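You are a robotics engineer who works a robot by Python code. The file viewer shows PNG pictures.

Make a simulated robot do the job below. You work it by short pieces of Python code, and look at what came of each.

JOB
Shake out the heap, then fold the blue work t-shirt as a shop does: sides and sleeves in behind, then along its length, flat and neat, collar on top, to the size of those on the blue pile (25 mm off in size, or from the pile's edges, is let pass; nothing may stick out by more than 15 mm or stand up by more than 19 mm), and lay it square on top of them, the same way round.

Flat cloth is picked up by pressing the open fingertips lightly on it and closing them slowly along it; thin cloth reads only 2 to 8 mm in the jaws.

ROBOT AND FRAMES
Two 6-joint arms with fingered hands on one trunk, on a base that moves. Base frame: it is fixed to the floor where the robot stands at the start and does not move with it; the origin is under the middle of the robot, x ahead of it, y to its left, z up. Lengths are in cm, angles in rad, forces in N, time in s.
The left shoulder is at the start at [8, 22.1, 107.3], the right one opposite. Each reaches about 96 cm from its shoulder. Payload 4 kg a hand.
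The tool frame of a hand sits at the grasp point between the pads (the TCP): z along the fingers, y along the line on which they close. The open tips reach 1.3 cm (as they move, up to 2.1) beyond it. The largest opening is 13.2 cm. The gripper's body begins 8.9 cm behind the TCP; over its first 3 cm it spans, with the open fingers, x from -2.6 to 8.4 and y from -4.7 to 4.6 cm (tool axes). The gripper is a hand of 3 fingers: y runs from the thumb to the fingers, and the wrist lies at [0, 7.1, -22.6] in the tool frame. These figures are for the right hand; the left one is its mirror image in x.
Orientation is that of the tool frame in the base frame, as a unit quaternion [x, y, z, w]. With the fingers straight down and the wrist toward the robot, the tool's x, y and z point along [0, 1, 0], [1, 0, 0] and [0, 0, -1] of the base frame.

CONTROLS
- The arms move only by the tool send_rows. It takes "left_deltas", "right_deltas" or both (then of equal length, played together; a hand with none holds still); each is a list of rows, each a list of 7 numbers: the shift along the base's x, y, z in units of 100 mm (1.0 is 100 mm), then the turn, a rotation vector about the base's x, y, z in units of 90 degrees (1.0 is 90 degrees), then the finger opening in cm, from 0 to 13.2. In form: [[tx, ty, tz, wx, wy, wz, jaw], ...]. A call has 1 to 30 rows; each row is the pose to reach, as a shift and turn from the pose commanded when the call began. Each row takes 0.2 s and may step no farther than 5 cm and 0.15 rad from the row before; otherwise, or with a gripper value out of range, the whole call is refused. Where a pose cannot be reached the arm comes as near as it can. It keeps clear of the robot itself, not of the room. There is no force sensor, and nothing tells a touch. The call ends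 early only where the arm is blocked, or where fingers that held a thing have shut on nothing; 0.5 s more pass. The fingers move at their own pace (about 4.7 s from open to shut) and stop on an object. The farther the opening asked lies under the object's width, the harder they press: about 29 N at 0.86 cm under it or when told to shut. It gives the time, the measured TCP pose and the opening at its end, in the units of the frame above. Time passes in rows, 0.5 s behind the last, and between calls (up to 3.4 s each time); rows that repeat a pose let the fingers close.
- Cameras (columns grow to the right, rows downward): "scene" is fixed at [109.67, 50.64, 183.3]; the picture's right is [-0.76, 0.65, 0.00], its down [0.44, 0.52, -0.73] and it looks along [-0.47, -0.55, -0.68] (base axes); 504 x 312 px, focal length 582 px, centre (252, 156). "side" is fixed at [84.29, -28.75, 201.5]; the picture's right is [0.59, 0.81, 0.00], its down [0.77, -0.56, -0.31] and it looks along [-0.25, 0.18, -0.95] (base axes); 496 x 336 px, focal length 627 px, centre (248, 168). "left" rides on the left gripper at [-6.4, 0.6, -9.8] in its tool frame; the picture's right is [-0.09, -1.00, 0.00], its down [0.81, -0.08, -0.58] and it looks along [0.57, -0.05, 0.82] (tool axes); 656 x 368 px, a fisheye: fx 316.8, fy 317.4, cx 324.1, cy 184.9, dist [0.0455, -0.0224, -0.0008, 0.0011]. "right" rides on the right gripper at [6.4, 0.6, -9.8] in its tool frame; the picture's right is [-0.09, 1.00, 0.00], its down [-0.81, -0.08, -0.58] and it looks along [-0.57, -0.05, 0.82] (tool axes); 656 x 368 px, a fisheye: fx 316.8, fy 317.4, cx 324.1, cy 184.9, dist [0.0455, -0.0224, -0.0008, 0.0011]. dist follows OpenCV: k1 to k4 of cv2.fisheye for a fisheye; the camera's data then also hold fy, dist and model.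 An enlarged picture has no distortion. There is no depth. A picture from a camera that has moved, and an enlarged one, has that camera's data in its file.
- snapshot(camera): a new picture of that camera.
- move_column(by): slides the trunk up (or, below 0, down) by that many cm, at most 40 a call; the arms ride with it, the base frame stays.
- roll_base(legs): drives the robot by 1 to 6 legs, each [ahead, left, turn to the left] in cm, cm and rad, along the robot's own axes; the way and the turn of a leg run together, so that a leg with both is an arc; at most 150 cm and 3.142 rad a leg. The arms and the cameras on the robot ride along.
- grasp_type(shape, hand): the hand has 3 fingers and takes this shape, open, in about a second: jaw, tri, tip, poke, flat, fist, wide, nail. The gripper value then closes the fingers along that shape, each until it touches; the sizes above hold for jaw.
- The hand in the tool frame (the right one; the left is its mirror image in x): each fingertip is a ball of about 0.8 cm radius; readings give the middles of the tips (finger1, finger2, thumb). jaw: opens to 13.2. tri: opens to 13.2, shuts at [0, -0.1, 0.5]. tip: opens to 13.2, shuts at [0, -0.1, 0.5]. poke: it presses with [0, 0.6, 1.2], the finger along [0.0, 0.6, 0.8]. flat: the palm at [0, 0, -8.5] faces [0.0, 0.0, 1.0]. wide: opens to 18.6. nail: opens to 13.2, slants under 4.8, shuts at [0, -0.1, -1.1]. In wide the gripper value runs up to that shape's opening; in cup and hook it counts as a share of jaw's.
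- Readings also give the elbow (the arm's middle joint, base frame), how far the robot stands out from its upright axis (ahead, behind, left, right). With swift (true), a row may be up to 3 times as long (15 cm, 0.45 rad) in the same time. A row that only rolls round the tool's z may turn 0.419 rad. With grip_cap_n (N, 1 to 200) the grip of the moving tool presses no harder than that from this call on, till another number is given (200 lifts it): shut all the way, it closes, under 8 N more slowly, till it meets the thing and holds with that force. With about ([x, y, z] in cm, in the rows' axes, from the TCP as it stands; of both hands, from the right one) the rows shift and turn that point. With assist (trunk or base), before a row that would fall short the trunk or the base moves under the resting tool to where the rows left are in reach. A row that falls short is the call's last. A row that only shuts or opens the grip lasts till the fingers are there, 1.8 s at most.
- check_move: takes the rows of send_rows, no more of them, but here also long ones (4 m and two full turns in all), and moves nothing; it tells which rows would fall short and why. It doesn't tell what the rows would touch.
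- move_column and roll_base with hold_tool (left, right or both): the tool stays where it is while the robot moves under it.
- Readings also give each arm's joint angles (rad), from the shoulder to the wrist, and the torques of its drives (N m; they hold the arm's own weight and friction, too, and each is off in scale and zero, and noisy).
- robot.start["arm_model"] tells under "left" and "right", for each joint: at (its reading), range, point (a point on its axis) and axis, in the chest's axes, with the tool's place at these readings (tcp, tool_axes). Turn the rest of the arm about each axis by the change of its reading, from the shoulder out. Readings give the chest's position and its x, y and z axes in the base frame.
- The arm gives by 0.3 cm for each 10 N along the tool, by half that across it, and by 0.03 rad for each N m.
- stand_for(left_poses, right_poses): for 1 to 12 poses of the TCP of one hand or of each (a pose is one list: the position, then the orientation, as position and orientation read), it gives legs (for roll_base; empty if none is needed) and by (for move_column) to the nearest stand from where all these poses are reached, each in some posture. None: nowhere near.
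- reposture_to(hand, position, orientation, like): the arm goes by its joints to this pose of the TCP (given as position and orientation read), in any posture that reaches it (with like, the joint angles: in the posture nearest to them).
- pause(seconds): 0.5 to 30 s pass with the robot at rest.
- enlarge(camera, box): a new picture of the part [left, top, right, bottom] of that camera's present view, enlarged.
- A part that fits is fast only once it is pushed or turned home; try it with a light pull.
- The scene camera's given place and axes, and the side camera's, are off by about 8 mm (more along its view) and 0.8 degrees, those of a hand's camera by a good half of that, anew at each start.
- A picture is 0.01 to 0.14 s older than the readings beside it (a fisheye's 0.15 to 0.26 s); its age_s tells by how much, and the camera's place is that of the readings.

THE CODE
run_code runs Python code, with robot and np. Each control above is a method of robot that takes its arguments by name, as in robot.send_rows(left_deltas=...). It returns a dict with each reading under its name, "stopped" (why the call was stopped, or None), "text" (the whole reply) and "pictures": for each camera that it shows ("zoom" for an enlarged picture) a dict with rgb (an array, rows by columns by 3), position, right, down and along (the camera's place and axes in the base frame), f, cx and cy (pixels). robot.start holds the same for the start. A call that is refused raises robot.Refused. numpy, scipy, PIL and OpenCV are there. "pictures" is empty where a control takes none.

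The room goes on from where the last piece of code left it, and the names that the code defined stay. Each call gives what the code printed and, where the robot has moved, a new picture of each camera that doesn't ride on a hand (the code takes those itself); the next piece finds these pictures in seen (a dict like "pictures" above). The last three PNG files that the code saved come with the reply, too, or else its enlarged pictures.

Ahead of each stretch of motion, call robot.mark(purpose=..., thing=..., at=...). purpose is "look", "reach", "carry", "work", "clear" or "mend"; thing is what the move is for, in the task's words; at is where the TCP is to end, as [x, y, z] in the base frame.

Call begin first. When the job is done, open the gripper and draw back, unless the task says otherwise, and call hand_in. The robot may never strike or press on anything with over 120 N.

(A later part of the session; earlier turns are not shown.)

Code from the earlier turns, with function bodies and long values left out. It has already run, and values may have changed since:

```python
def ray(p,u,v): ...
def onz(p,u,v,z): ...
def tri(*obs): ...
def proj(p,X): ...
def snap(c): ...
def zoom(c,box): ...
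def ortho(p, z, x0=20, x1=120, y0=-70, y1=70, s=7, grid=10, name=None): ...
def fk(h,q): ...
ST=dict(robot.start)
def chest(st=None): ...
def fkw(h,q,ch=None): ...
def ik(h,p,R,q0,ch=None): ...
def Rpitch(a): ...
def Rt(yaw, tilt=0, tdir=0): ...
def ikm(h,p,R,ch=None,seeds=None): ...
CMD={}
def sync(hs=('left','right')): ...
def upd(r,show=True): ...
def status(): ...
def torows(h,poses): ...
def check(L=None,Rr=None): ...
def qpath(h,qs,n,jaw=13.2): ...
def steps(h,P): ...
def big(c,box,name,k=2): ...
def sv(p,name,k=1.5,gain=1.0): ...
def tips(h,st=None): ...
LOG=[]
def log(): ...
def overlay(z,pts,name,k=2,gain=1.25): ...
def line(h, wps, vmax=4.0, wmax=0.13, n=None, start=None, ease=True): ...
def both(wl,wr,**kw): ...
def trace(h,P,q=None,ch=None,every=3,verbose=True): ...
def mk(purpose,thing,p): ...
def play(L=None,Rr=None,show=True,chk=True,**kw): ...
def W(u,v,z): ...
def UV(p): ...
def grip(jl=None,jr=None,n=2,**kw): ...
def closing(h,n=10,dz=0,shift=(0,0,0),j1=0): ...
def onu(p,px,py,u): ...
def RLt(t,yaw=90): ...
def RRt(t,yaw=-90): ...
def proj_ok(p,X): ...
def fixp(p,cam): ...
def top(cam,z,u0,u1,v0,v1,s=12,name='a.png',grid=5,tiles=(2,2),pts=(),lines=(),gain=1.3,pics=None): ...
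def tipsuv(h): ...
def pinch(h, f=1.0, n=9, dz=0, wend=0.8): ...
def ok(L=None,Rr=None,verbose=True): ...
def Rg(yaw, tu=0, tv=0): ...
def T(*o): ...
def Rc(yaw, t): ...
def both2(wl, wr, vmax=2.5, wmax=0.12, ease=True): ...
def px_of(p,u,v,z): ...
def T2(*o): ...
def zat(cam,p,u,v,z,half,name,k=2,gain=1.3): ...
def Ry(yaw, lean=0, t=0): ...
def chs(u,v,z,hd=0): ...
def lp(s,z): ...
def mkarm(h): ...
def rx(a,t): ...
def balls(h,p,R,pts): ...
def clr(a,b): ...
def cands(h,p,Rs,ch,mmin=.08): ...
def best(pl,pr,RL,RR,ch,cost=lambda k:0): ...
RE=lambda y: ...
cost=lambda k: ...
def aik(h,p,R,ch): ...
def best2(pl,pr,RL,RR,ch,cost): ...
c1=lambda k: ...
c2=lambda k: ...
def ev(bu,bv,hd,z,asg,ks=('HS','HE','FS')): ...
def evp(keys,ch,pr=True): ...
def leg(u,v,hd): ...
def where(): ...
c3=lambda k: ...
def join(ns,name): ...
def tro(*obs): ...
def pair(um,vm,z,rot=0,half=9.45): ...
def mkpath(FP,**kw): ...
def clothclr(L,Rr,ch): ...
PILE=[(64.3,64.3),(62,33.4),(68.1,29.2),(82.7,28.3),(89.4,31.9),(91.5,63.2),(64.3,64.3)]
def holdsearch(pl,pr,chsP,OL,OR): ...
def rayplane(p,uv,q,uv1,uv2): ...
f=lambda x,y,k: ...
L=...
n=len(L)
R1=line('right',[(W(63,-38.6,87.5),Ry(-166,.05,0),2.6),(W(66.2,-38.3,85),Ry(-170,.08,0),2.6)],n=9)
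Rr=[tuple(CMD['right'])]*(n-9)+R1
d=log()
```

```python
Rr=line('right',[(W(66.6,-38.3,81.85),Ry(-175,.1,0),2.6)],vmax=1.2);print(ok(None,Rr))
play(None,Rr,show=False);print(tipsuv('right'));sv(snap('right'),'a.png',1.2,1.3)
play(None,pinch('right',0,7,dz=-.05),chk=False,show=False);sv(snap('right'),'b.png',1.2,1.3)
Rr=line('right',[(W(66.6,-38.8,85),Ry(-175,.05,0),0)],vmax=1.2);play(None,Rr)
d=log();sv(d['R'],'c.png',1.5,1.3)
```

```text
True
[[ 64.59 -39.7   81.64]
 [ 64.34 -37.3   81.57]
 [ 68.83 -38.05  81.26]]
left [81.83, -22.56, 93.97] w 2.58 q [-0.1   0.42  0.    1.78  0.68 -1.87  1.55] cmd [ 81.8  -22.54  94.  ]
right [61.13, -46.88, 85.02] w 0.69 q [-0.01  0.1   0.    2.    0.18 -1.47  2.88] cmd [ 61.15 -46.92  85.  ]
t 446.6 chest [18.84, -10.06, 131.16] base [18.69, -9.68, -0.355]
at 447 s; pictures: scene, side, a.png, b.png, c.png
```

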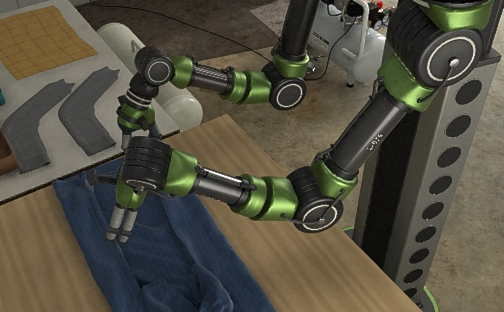

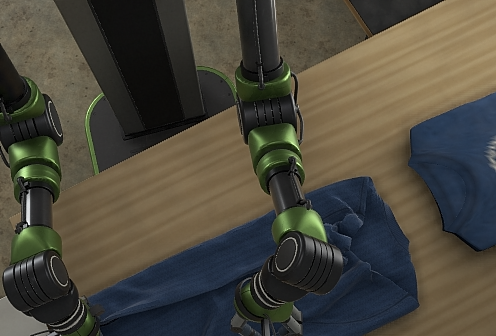

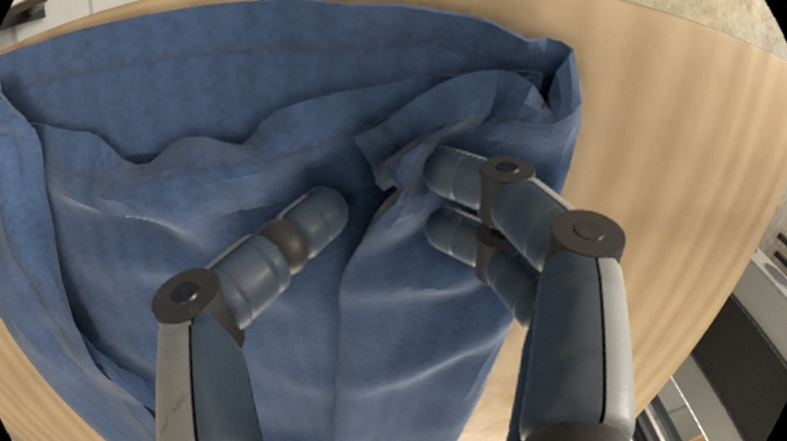

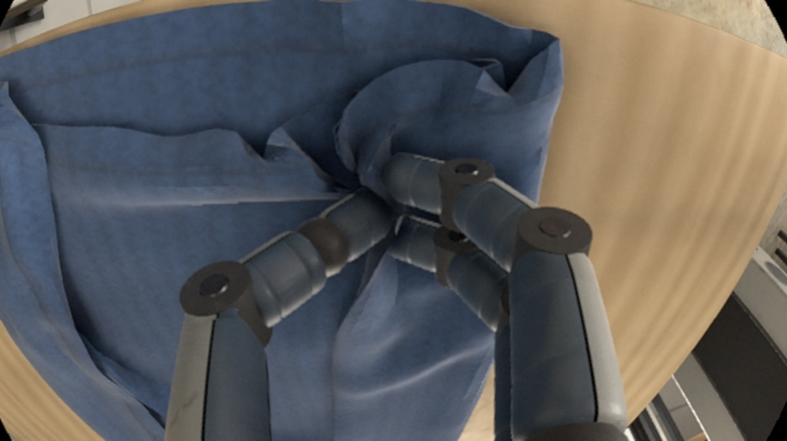

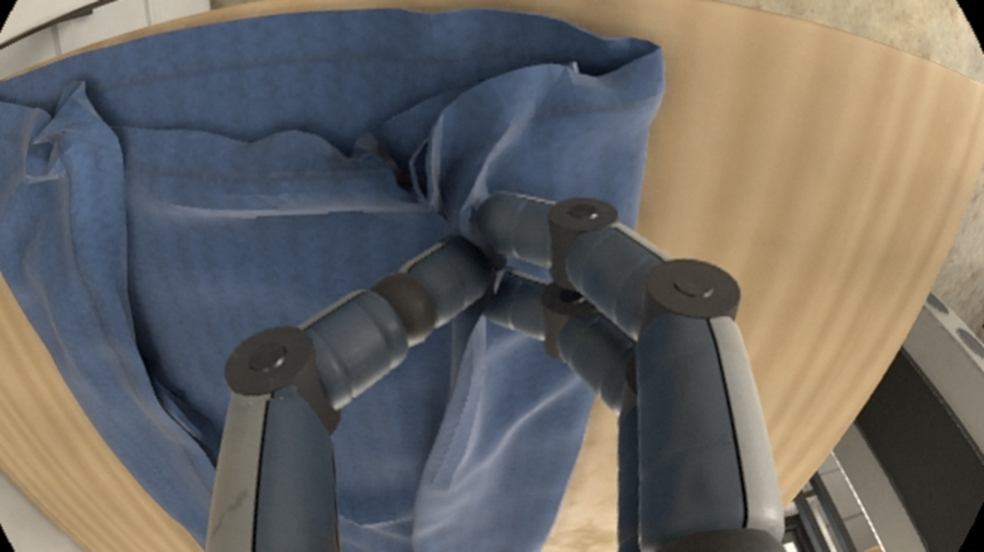

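```python
Rr=line('right',[(W(68.6,-39.5,84.3),Ry(-175,0,0),0),(W(70.3,-40.0,82.9),Ry(-175,-.1,0),0)],vmax=1.2);play(None,Rr)
d=log();sv(d['R'],'c.png',1.5,1.3);top('right',80.8,55,95,-48,-20,s=20,name='b.png',pics=[d['R']],gain=1.5);top('side',80.8,55,95,-45,30,s=13,name='a.png',gain=1.4);
```

```text
left [81.82, -22.55, 93.98] w 2.58 q [-0.1   0.42  0.    1.78  0.68 -1.87  1.55] cmd [ 81.8  -22.54  94.  ]
right [64.64, -48.61, 82.91] w 0.69 q [ 0.02  0.08  0.    1.92  0.25 -1.24  2.82] cmd [ 64.67 -48.58  82.9 ]
t 449.2 chest [18.84, -10.06, 131.16] base [18.69, -9.68, -0.355]
at 449 s; pictures: scene, side, c.png, b.png, a.png
```

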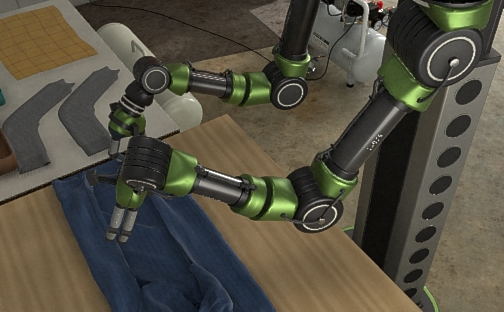

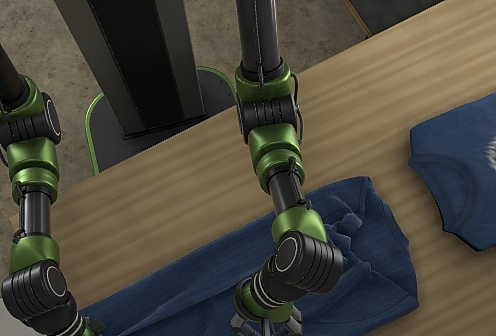

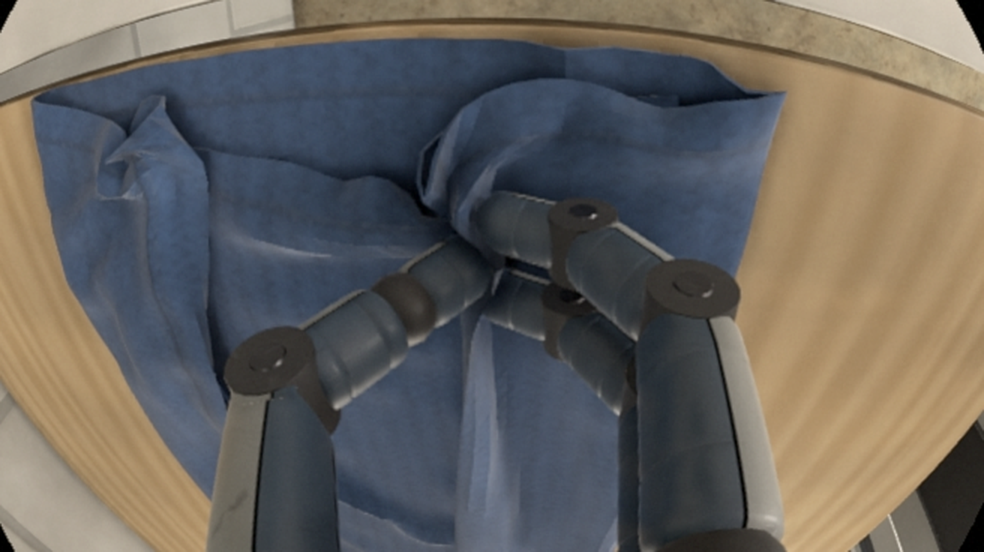

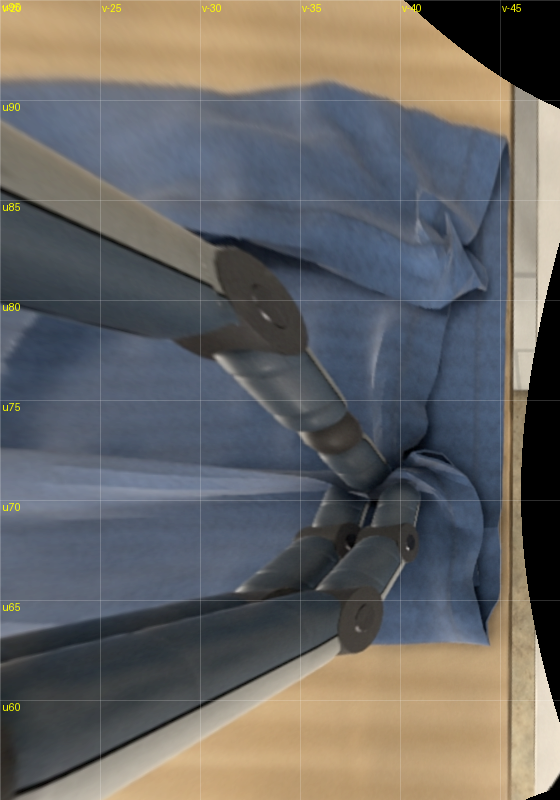

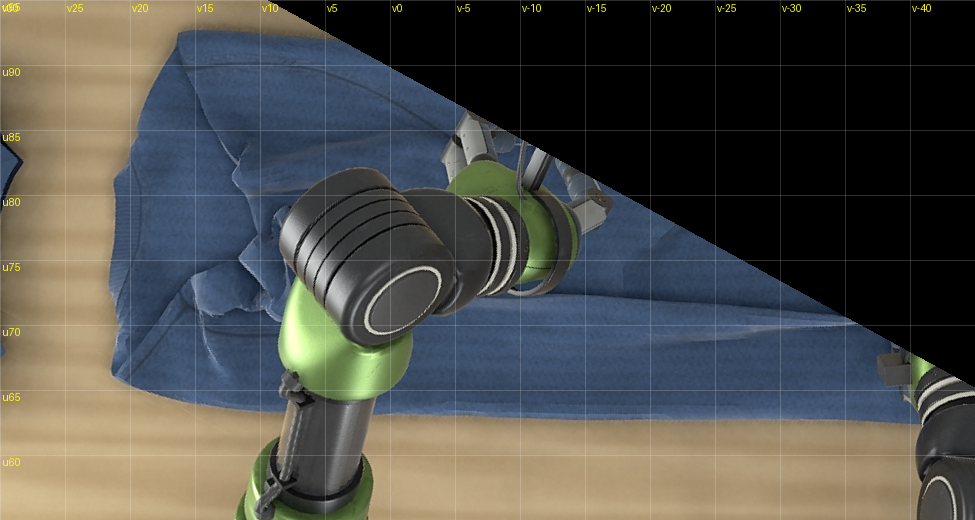

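```python
mk('mend','collar of the blue work t-shirt',W(74.5,20.6,81.4))
Rr=line('right',[(W(71.2,-40.2,82.8),Ry(-175,-.18,0),2.8)],n=6,ease=False);Rr+=[Rr[-1]]
Rr+=line('right',[(W(74,-41.2,83.0),Ry(-175,-.22,0),2.8),(W(74.8,-41.3,86),Ry(-172,-.2,0),2.8),(W(70,-33,92),Ry(-150,-.2,.1),2.8),(W(62,-18,96),Ry(-120,-.3,.3),2.8)],start=Rr[-1],vmax=2.4)
L=line('left',[(W(79,8,93),Ry(78,-.25,.5),2.8),(W(75,18.5,89),Ry(90,-.3,.45),2.8),(W(74.5,20.6,85),Ry(90,-.25,.35),2.8)],n=len(Rr))
print(len(L),evp([((a[0],a[1]),(b[0],b[1])) for a,b in list(zip(L,Rr))[::3]+[(L[-1],Rr[-1])]],chest()),ok(L,Rr))
print([(y,l,t,round(float(s[2]),2)) for y in(60,75,90,105,120) for l in(-.2,-.1,0) for t in(0,.15,.3) for s in[aik('left',W(74.5,20.6,81.5),Ry(y,l,t),chest())] if s and s[2]>.05])
```

```text
25 ['m0.14/0.19 c22.8 e98/94', 'm0.13/0.21 c27.0 e97/94', 'm0.13/0.22 c31.5 e96/93', 'm0.12/0.26 c32.2 e95/94', 'm0.11/0.37 c32.2 e94/94', 'm0.08/0.43 c32.2 e94/94', 'm0.05/0.30 c32.2 e94/93', 'm0.04/0.19 c32.2 e94/93', 'm0.02/0.14 c29.4 e94/93', 'm0.02/0.14 c29.4 e94/93'] True
[(90, -0.2, 0.3, 0.06), (90, -0.1, 0.3, 0.08), (90, 0, 0.3, 0.11), (105, -0.2, 0, 0.08), (105, -0.2, 0.15, 0.17), (105, -0.2, 0.3, 0.26), (105, -0.1, 0, 0.08), (105, -0.1, 0.15, 0.18), (105, -0.1, 0.3, 0.28), (105, 0, 0, 0.08), (105, 0, 0.15, 0.18), (105, 0, 0.3, 0.3), (120, -0.2, 0, 0.27), (120, -0.2, 0.15, 0.37), (120, -0.2, 0.3, 0.49), (120, -0.1, 0, 0.25), (120, -0.1, 0.15, 0.36), (120, -0.1, 0.3, 0.49), (120, 0, 0, 0.24), (120, 0, 0.15, 0.35), (120, 0, 0.3, 0.48)]
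at 449 s; pictures: scene, side
```

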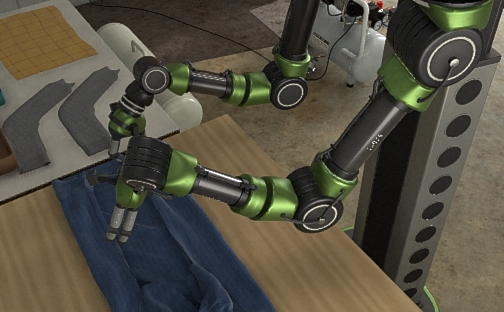

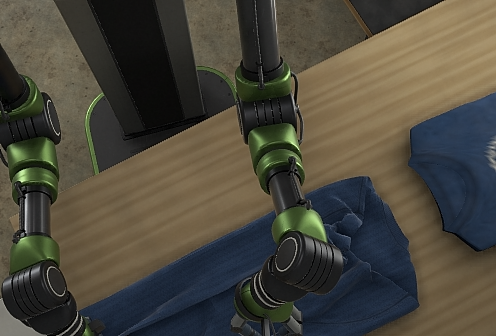

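```python
Rr=line('right',[(W(71.2,-40.2,82.8),Ry(-175,-.18,0),2.8)],n=6,ease=False);Rr+=[Rr[-1]]
Rr+=line('right',[(W(73.8,-41.2,83.0),Ry(-175,-.22,0),2.8)],start=Rr[-1],vmax=1.2)
play(None,Rr,show=False)
r=robot.move_column(by=11);upd(r,False);sync();where()
L,Rr=both2([(W(79,8,97),Ry(78,-.15,.42),2.8),(W(75,18.5,89),Ry(90,-.15,.25),2.8),(W(74.5,20.6,85),Ry(92,-.08,.12),2.8)],
           [(W(68,-33,95),Ry(-155,-.2,.1),2.8),(W(63,-24,96),Ry(-135,-.25,.2),2.8),(W(60,-19,96),Ry(-125,-.25,.25),2.8)],vmax=3.5)
print(len(L),evp([((a[0],a[1]),(b[0],b[1])) for a,b in list(zip(L,Rr))[::3]+[(L[-1],Rr[-1])]],chest()),ok(L,Rr))
play(L,Rr)
d=log();sv(d['L'],'b.png',1.5,1.2);top('scene',80.8,55,100,-50,10,s=15,name='a.png');top('left',80.8,60,95,5,32,s=24,name='c.png',pics=[d['L']],gain=1.3);
```

```text
base [19.8 -7.2] -13.1 chest z 142.13 L [ 84.  -12.  104.9] R [ 73.8 -41.2  93.9]
16 ['m0.14/0.26 c23.5 e109/105', 'm0.15/0.36 c28.5 e107/104', 'm0.16/0.44 c32.2 e105/104', 'm0.14/0.46 c32.2 e105/104', 'm0.14/0.36 c32.2 e105/104', 'm0.15/0.31 c27.8 e105/104', 'm0.15/0.31 c27.8 e105/104'] True
left [76.52, 11.08, 85.1] w 2.59 q [ 0.65  0.12  0.    1.61  0.8  -1.86  1.34] cmd [76.51 11.   85.  ]
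right [57.09, -26.43, 96.12] w 2.66 q [-0.41 -0.27  0.    2.27  0.51 -1.15  2.27] cmd [ 57.11 -26.45  96.  ]
t 457.6 chest [18.76, -9.92, 142.12] base [18.69, -9.68, -0.355]
at 458 s; pictures: scene, side, b.png, a.png, c.png
```

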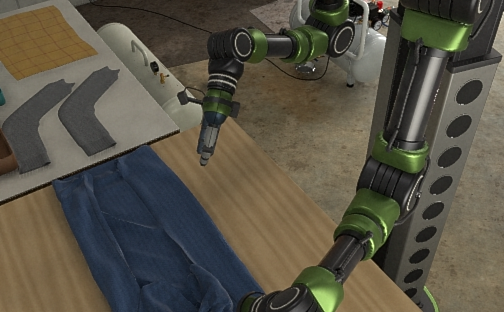

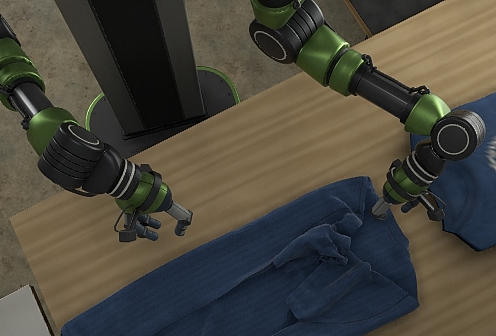

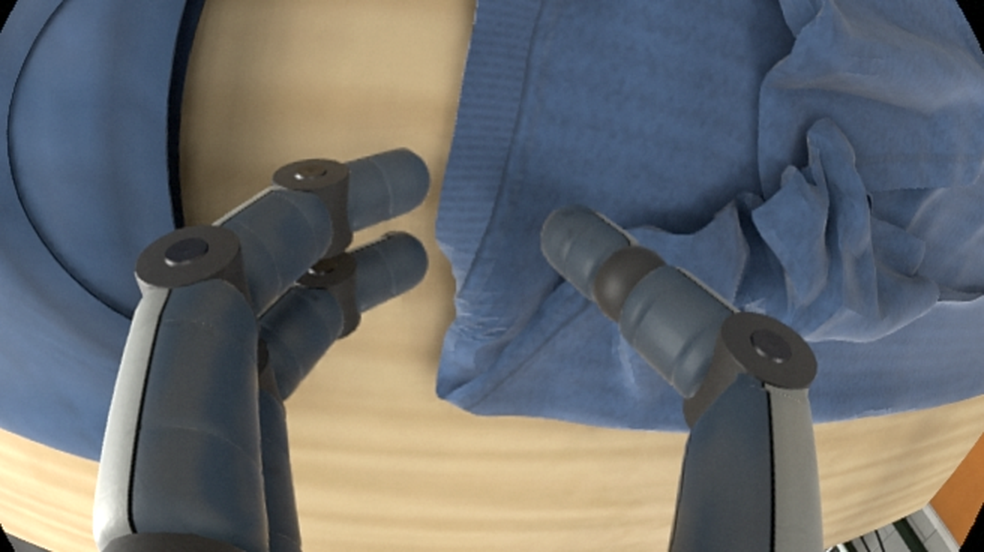

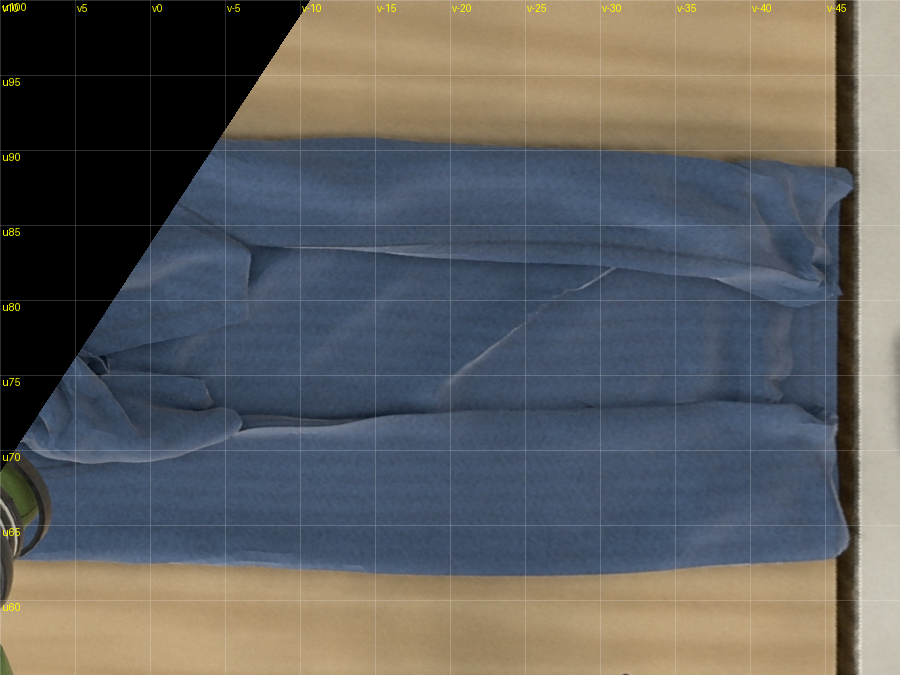

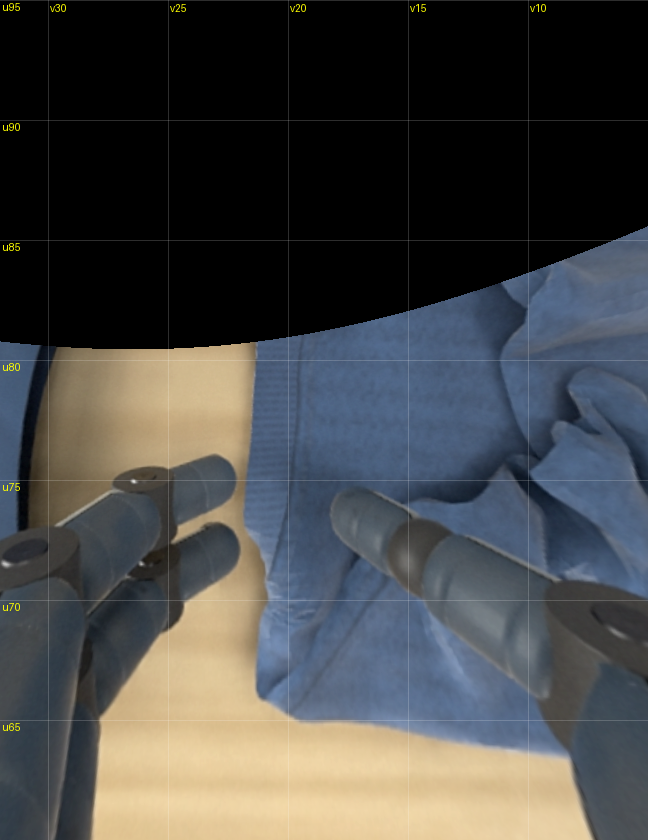

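```python
L=line('left',[(W(74.8,20.5,81.45),Ry(92,-.04,.05),2.6)],vmax=1.3);play(L,show=False);print(tipsuv('left'))
play(pinch('left',0,7),chk=False,show=False);sv(snap('left'),'a.png',1.2,1.2)
L=line('left',[(W(75.2,20.6,85),Ry(92,-.15,.15),0),(W(76,22,87.5),Ry(92,-.25,.2),0)],vmax=1.4);play(L)
d=log();sv(d['L'],'b.png',1.5,1.2);top('side',81,55,98,-5,35,s=20,name='c.png',gain=1.4);
```

```text
[[75.99 22.71 81.09]
 [73.58 22.61 80.95]
 [74.96 18.45 81.18]]
STOPPED: stopped in row 6 (left hand): the held thing left the tool; the commanded pose is now the measured one
left [78.18, 12.29, 87.55] w 0.0 q [ 0.75  0.17  0.    1.55  0.98 -1.92  1.28] cmd [78.18 12.29 87.55]
right [57.1, -26.38, 96.15] w 2.66 q [-0.41 -0.27  0.    2.27  0.51 -1.16  2.27] cmd [ 57.11 -26.45  96.  ]
t 463.3 chest [18.77, -9.89, 142.12] base [18.69, -9.68, -0.355]
Traceback (most recent call last):
  File "code176", line 3, in <module>
    L=line('left',[(W(75.2,20.6,85),Ry(92,-.15,.15),0),(W(76,22,87.5),Ry(92,-.25,.2),0)],vmax=1.4);play(L)
                                                                                                   ~~~~^^^
  File "code19", line 19, in play
    sync(P.keys());status();raise RuntimeError('ENDED EARLY %s %s'%(r.get('stopped'),bad))
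                            ^^^^^^^^^^^^^^^^^^^^^^^^^^^^^^^^^^^^^^^^^^^^^^^^^^^^^^^^^^^^^^
RuntimeError: ENDED EARLY stopped in row 6 (left hand): the held thing left the tool; the commanded pose is now the measured one []
at 463 s; pictures: scene, side, a.png
```

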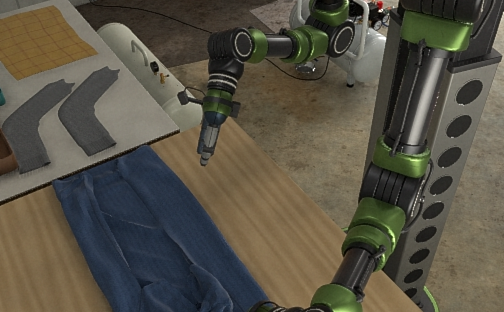

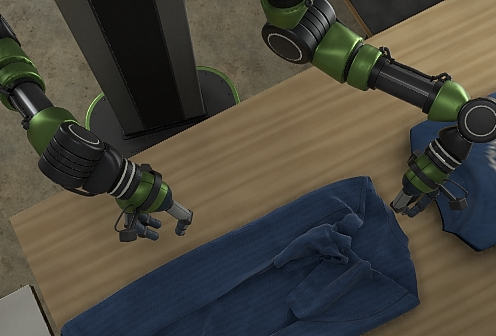

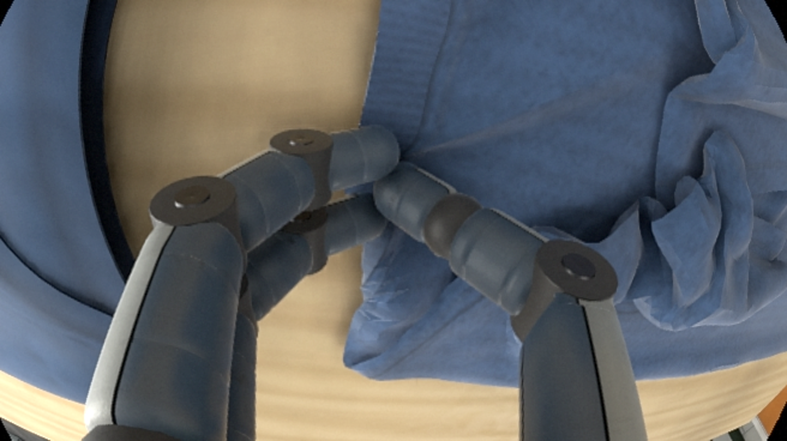

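```python
CMD['left'][2]=0
L=line('left',[(W(75.2,20.4,85),Ry(92,-.08,.1),2.2),(W(74.8,19.8,82.5),Ry(92,0,.03),3.0),(W(74.8,19.8,82.2),Ry(92,0,.03),3.0)],n=9)
L+=line('left',[(W(74.8,19.8,81.2),Ry(92,0,.02),3.0)],start=L[-1],n=3,ease=False);play(L,show=False);print(tipsuv('left'),ST['left_position'][2])
play(pinch('left',0,8),chk=False);sv(snap('left'),'a.png',1.4,1.2)
```

```text
[[75.86 22.06 81.07]
 [73.47 22.02 80.98]
 [74.81 17.37 81.06]] 81.49
left [76.7, 10.13, 81.27] w 0.83 q [ 0.56  0.16  0.    1.47  0.69 -1.79  1.36] cmd [76.71 10.17 81.2 ]
right [57.08, -26.41, 96.15] w 2.66 q [-0.41 -0.27  0.    2.27  0.51 -1.16  2.27] cmd [ 57.11 -26.45  96.  ]
t 469.1 chest [18.75, -9.94, 142.12] base [18.68, -9.68, -0.355]
at 469 s; pictures: scene, side, a.png
```

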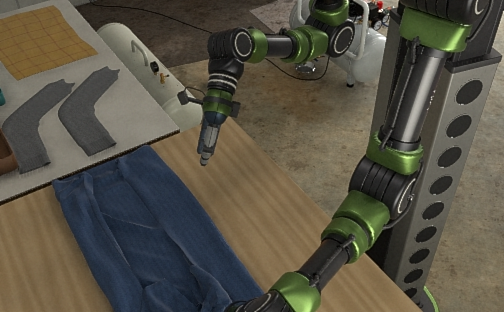

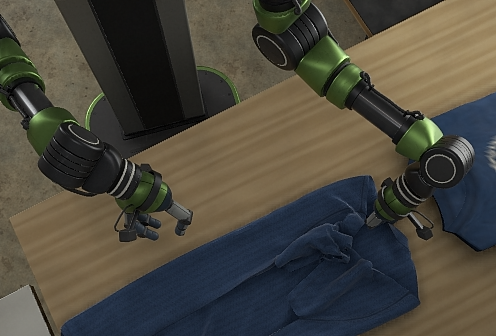

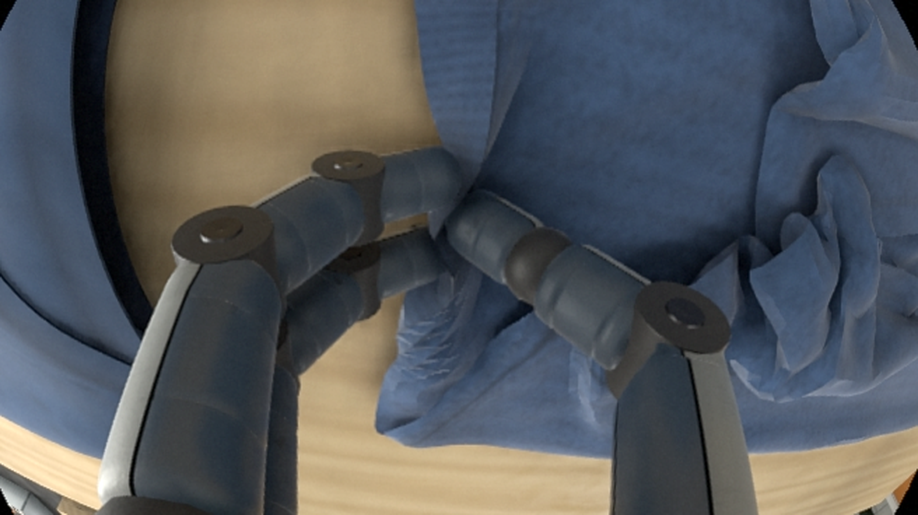

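```python
L=line('left',[(W(75.2,19.8,85),Ry(92,-.15,.15),0),(W(76,20.5,89),Ry(94,-.25,.3),0)],vmax=1.5);play(L)
d=log();sv(d['L'],'b.png',1.5,1.2);top('side',81,55,98,-5,35,s=20,name='c.png',gain=1.4);
```

```text
left [77.95, 10.67, 89.0] w 0.66 q [ 0.74  0.09  0.    1.68  1.02 -1.84  1.28] cmd [77.98 10.71 89.  ]
right [57.09, -26.39, 96.15] w 2.66 q [-0.41 -0.27  0.    2.27  0.51 -1.16  2.27] cmd [ 57.11 -26.45  96.  ]
t 471.4 chest [18.75, -9.91, 142.12] base [18.69, -9.68, -0.355]
at 471 s; pictures: scene, side, b.png, c.png
```

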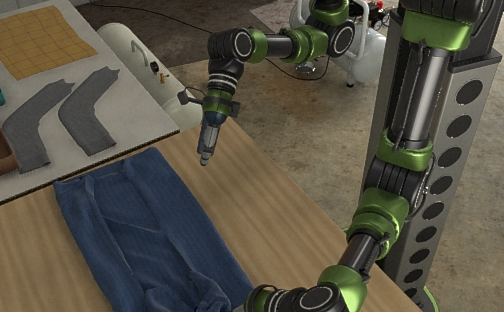

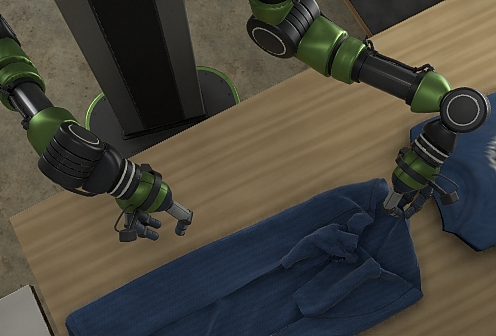

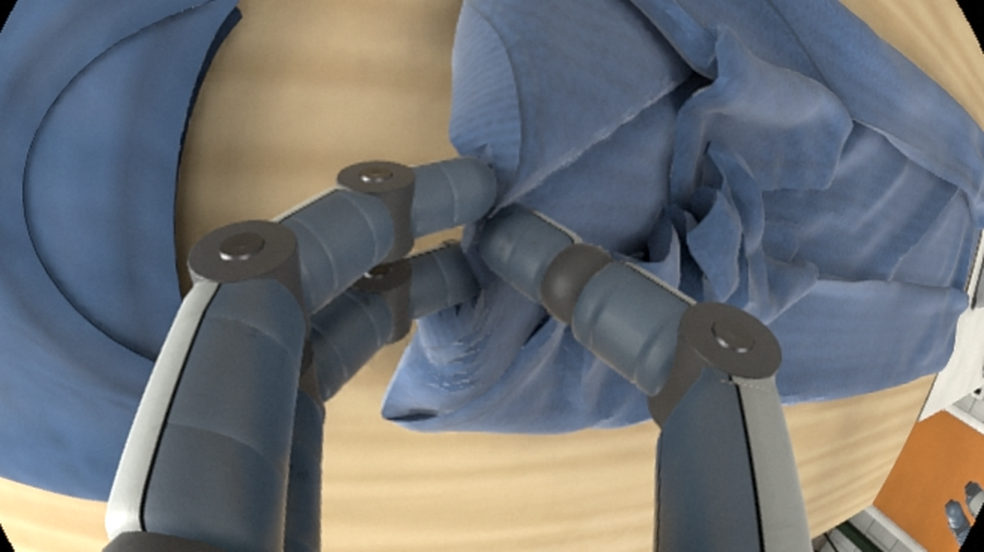

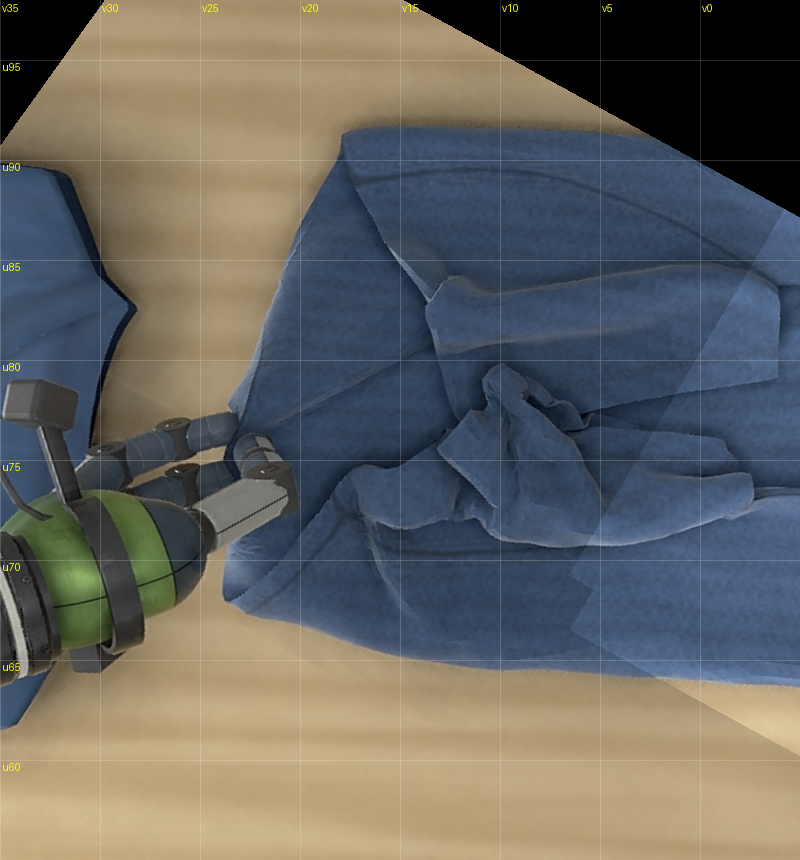

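```python
L=line('left',[(W(76.8,21.8,85.5),Ry(93,-.15,.2),0),(W(77,22.6,82.2),Ry(92,0,.1),0)],vmax=1.5)
L+=line('left',[(W(77,23.4,82.0),Ry(92,.05,.1),2.4)],start=L[-1],n=5,ease=False);L+=[L[-1]]
L+=line('left',[(W(77,25.8,82.4),Ry(92,.2,.15),2.4),(W(77,25.5,86),Ry(90,.1,.25),2.4),(W(77,20,91),Ry(75,0,.42),2.8),(W(76,13,92),Rg(55,.45,0),3)],start=L[-1],vmax=2.2)
print(len(L),ok(L));play(L)
d=log();sv(d['L'],'b.png',1.5,1.2);top('side',81,55,98,-10,35,s=20,name='a.png',gain=1.4);zl=zoom('left',[200,60,500,360]);overlay(zl,[],'c.png',1.5,1.3)
```

```text
25 True
left [77.06, 3.25, 92.05] w 3.01 q [ 0.4   0.02  0.    1.94  0.6  -1.99  0.9 ] cmd [77.03  3.27 92.  ]
right [57.08, -26.42, 96.15] w 2.66 q [-0.41 -0.27  0.    2.27  0.51 -1.16  2.27] cmd [ 57.11 -26.45  96.  ]
t 476.9 chest [18.74, -9.95, 142.12] base [18.69, -9.68, -0.355]
at 477 s; pictures: scene, side, b.png, a.png, c.png
```

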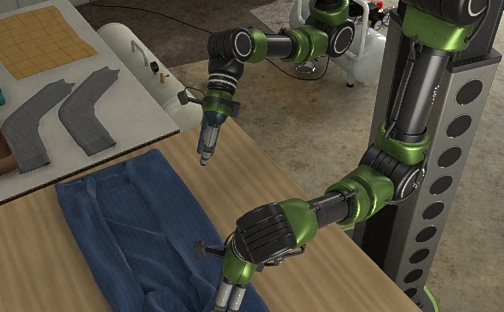

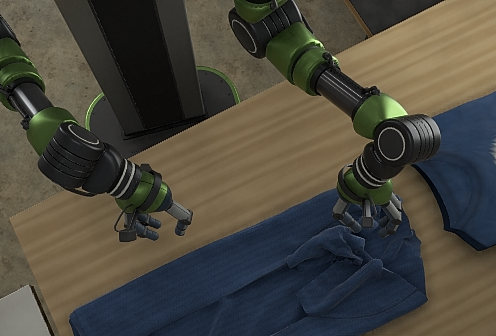

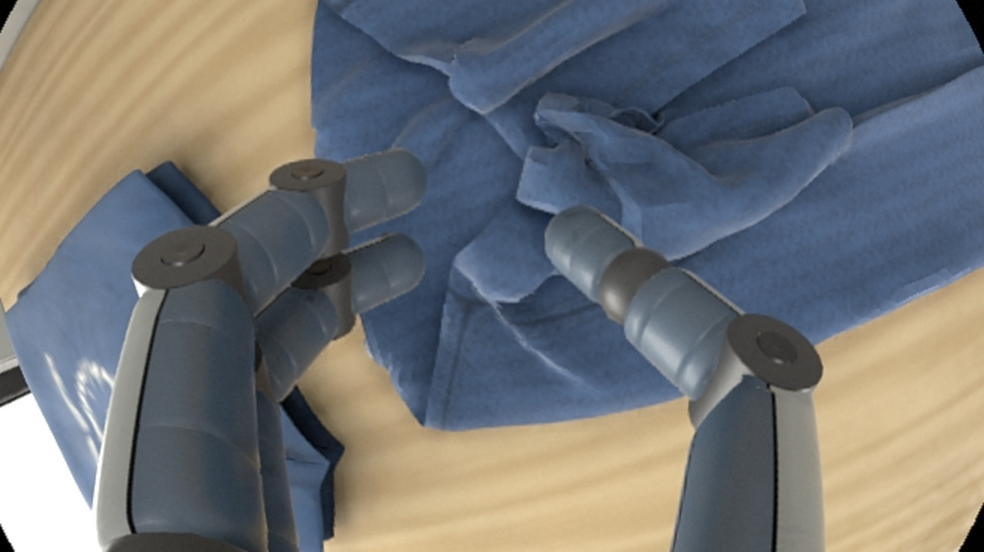

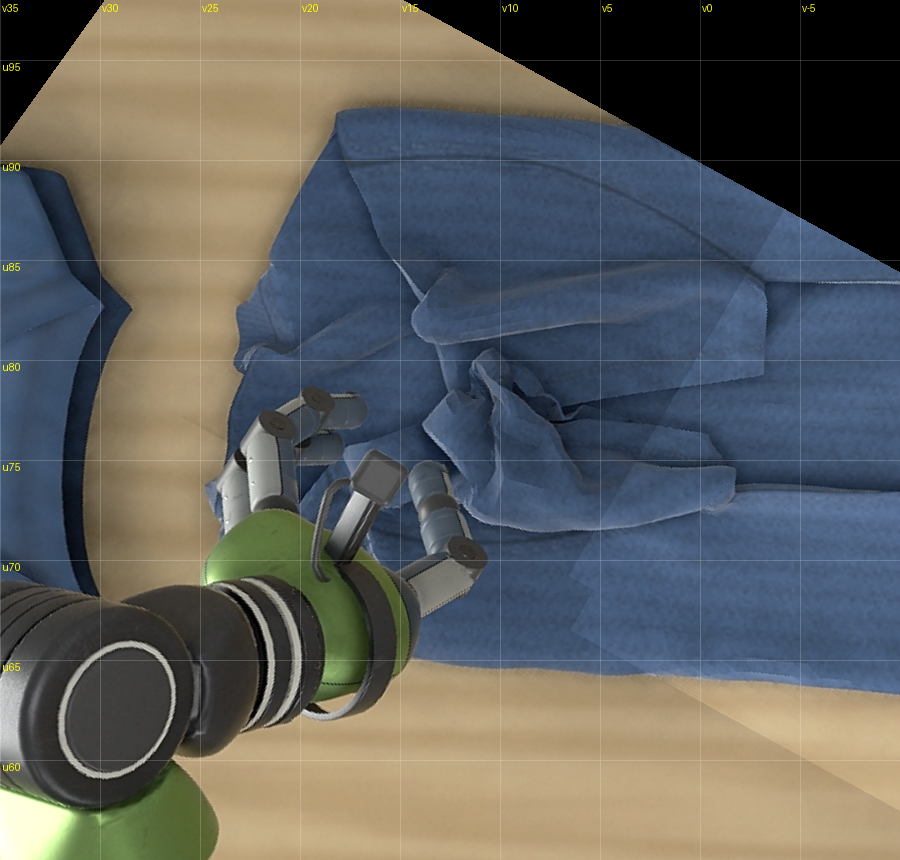

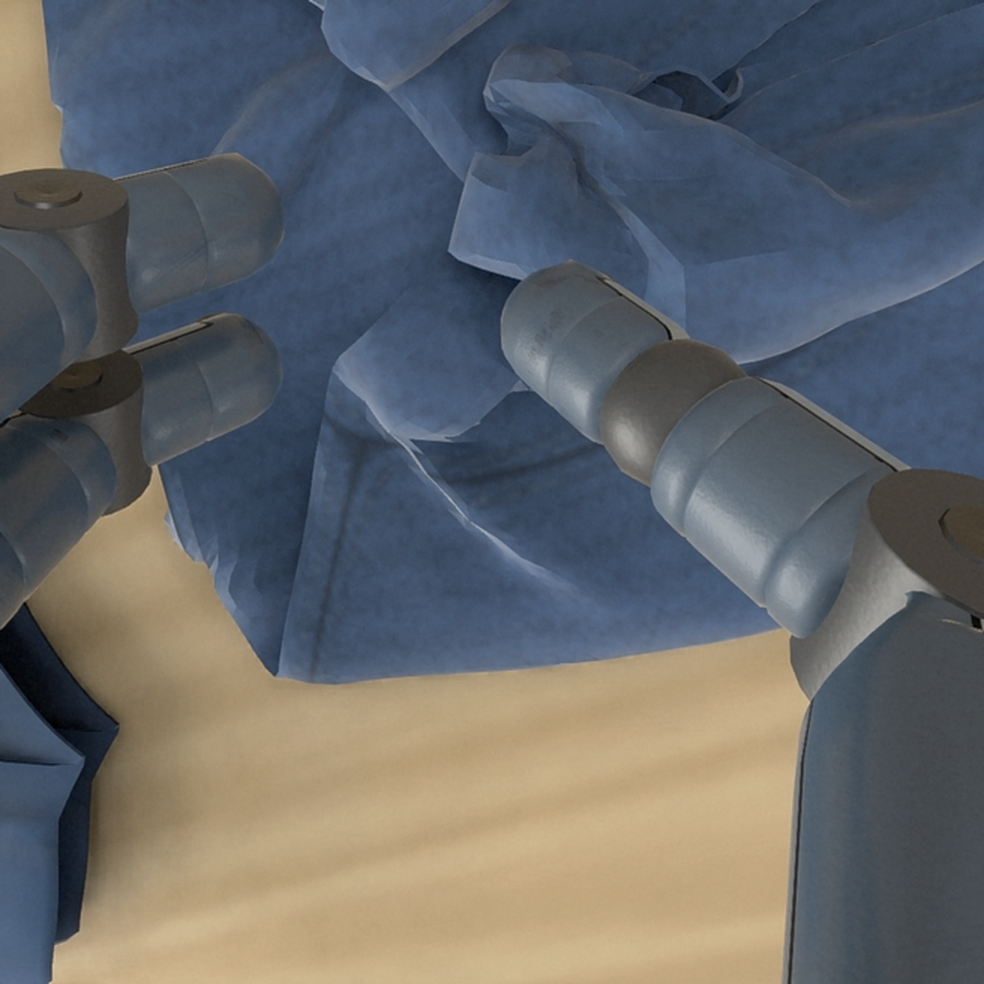

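```python
top('side',82,58,95,22,45,s=20,name='l.png',pics=[LOG[-2]['D']],lines=[PILE],gain=1.5);top('side',82,58,95,22,45,s=20,name='r.png',lines=[PILE],gain=1.5);join(['l.png','r.png'],'a.png')
zs=zat('side',d['D'],77,9,82,42,'b.png',2,1.7)
zl=zoom('left',[300,20,480,200]);overlay(zl,[],'c.png',1.5,1.3)
```

```text
at 477 s; pictures: a.png, b.png, c.png
```

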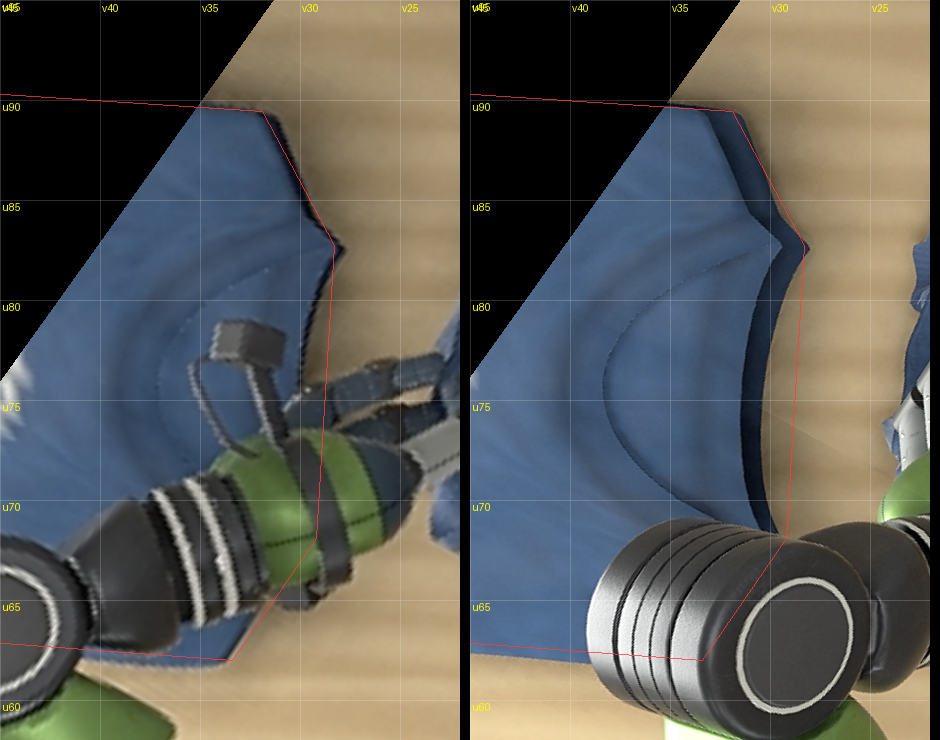

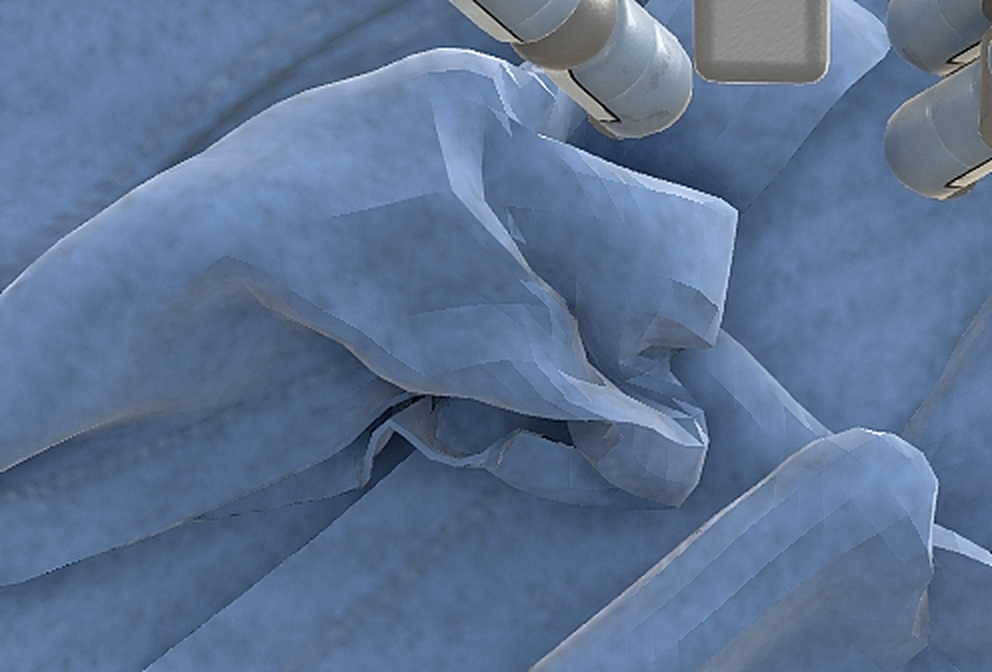

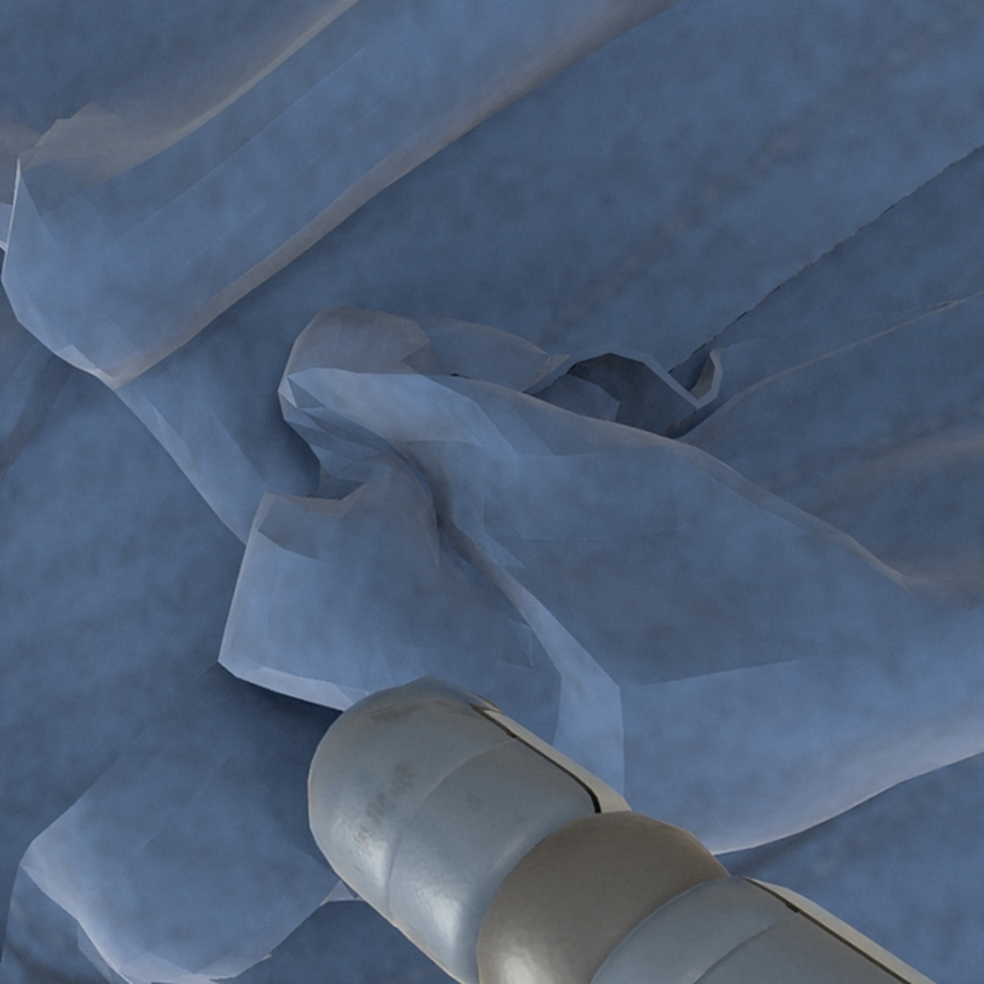

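```python
for a,b in[((705,445),(285,385)),((682,505),(322,310)),((737,210),(220,660)),((715,345),(265,495)),((935,480),(2,280))]:
    print(T2((zs,*f(*a,2)),(zl,*f(*b,1.5))))
print([(y,l,t,round(float(s[2]),2)) for y in(45,60,75,90) for l in(-.15,0,.15) for t in(0,.2,.35) for s in[aik('left',W(79.5,10,82.8),Ry(y,l,t),chest())] if s and s[2]>.1])
for p in[(62,10,102),(55,10,100),(47,10,92),(42,10,84),(50,10,84)]:
    print(p,[(y,tu,tv,round(float(s[2]),2)) for y in(60,90) for tu in(0.1,.4,.7) for tv in(-.2,.2) for s in[aik('left',W(*p),Rg(y,tu,tv),chest())] if s and s[2]>.1])
```

```text
(array([80.06, 10.68, 83.35]), array([0.05, 0.05]))
(array([80.71,  9.88, 83.08]), array([0.05, 0.05]))
(array([77.22, 12.53, 86.16]), array([0.03, 0.03]))
(array([78.81, 11.4 , 84.62]), array([0.05, 0.05]))
(array([82.47, 13.14, 85.21]), array([0.12, 0.12]))
[(45, 0.15, 0.35, 0.12), (60, -0.15, 0.35, 0.11), (60, 0, 0.2, 0.12), (60, 0, 0.35, 0.18), (60, 0.15, 0.2, 0.19), (60, 0.15, 0.35, 0.27), (75, -0.15, 0, 0.13), (75, -0.15, 0.2, 0.22), (75, -0.15, 0.35, 0.29), (75, 0, 0, 0.17), (75, 0, 0.2, 0.27), (75, 0, 0.35, 0.36), (75, 0.15, 0, 0.21), (75, 0.15, 0.2, 0.33), (75, 0.15, 0.35, 0.44), (90, -0.15, 0, 0.29), (90, -0.15, 0.2, 0.4), (90, -0.15, 0.35, 0.5), (90, 0, 0, 0.32), (90, 0, 0.2, 0.44), (90, 0, 0.35, 0.56), (90, 0.15, 0, 0.34), (90, 0.15, 0.2, 0.48), (90, 0.15, 0.35, 0.61)]
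(62, 10, 102) []
(55, 10, 100) []
(47, 10, 92) []
(42, 10, 84) [(60, 0.1, 0.2, 0.25), (60, 0.4, 0.2, 0.19), (90, 0.1, 0.2, 0.24), (90, 0.4, 0.2, 0.1)]
(50, 10, 84) [(60, 0.1, 0.2, 0.12), (60, 0.4, 0.2, 0.29), (60, 0.7, -0.2, 0.14), (60, 0.7, 0.2, 0.26), (90, 0.1, 0.2, 0.32), (90, 0.4, -0.2, 0.15), (90, 0.4, 0.2, 0.3), (90, 0.7, 0.2, 0.21)]
at 477 s; pictures: none, as the robot has not moved
```

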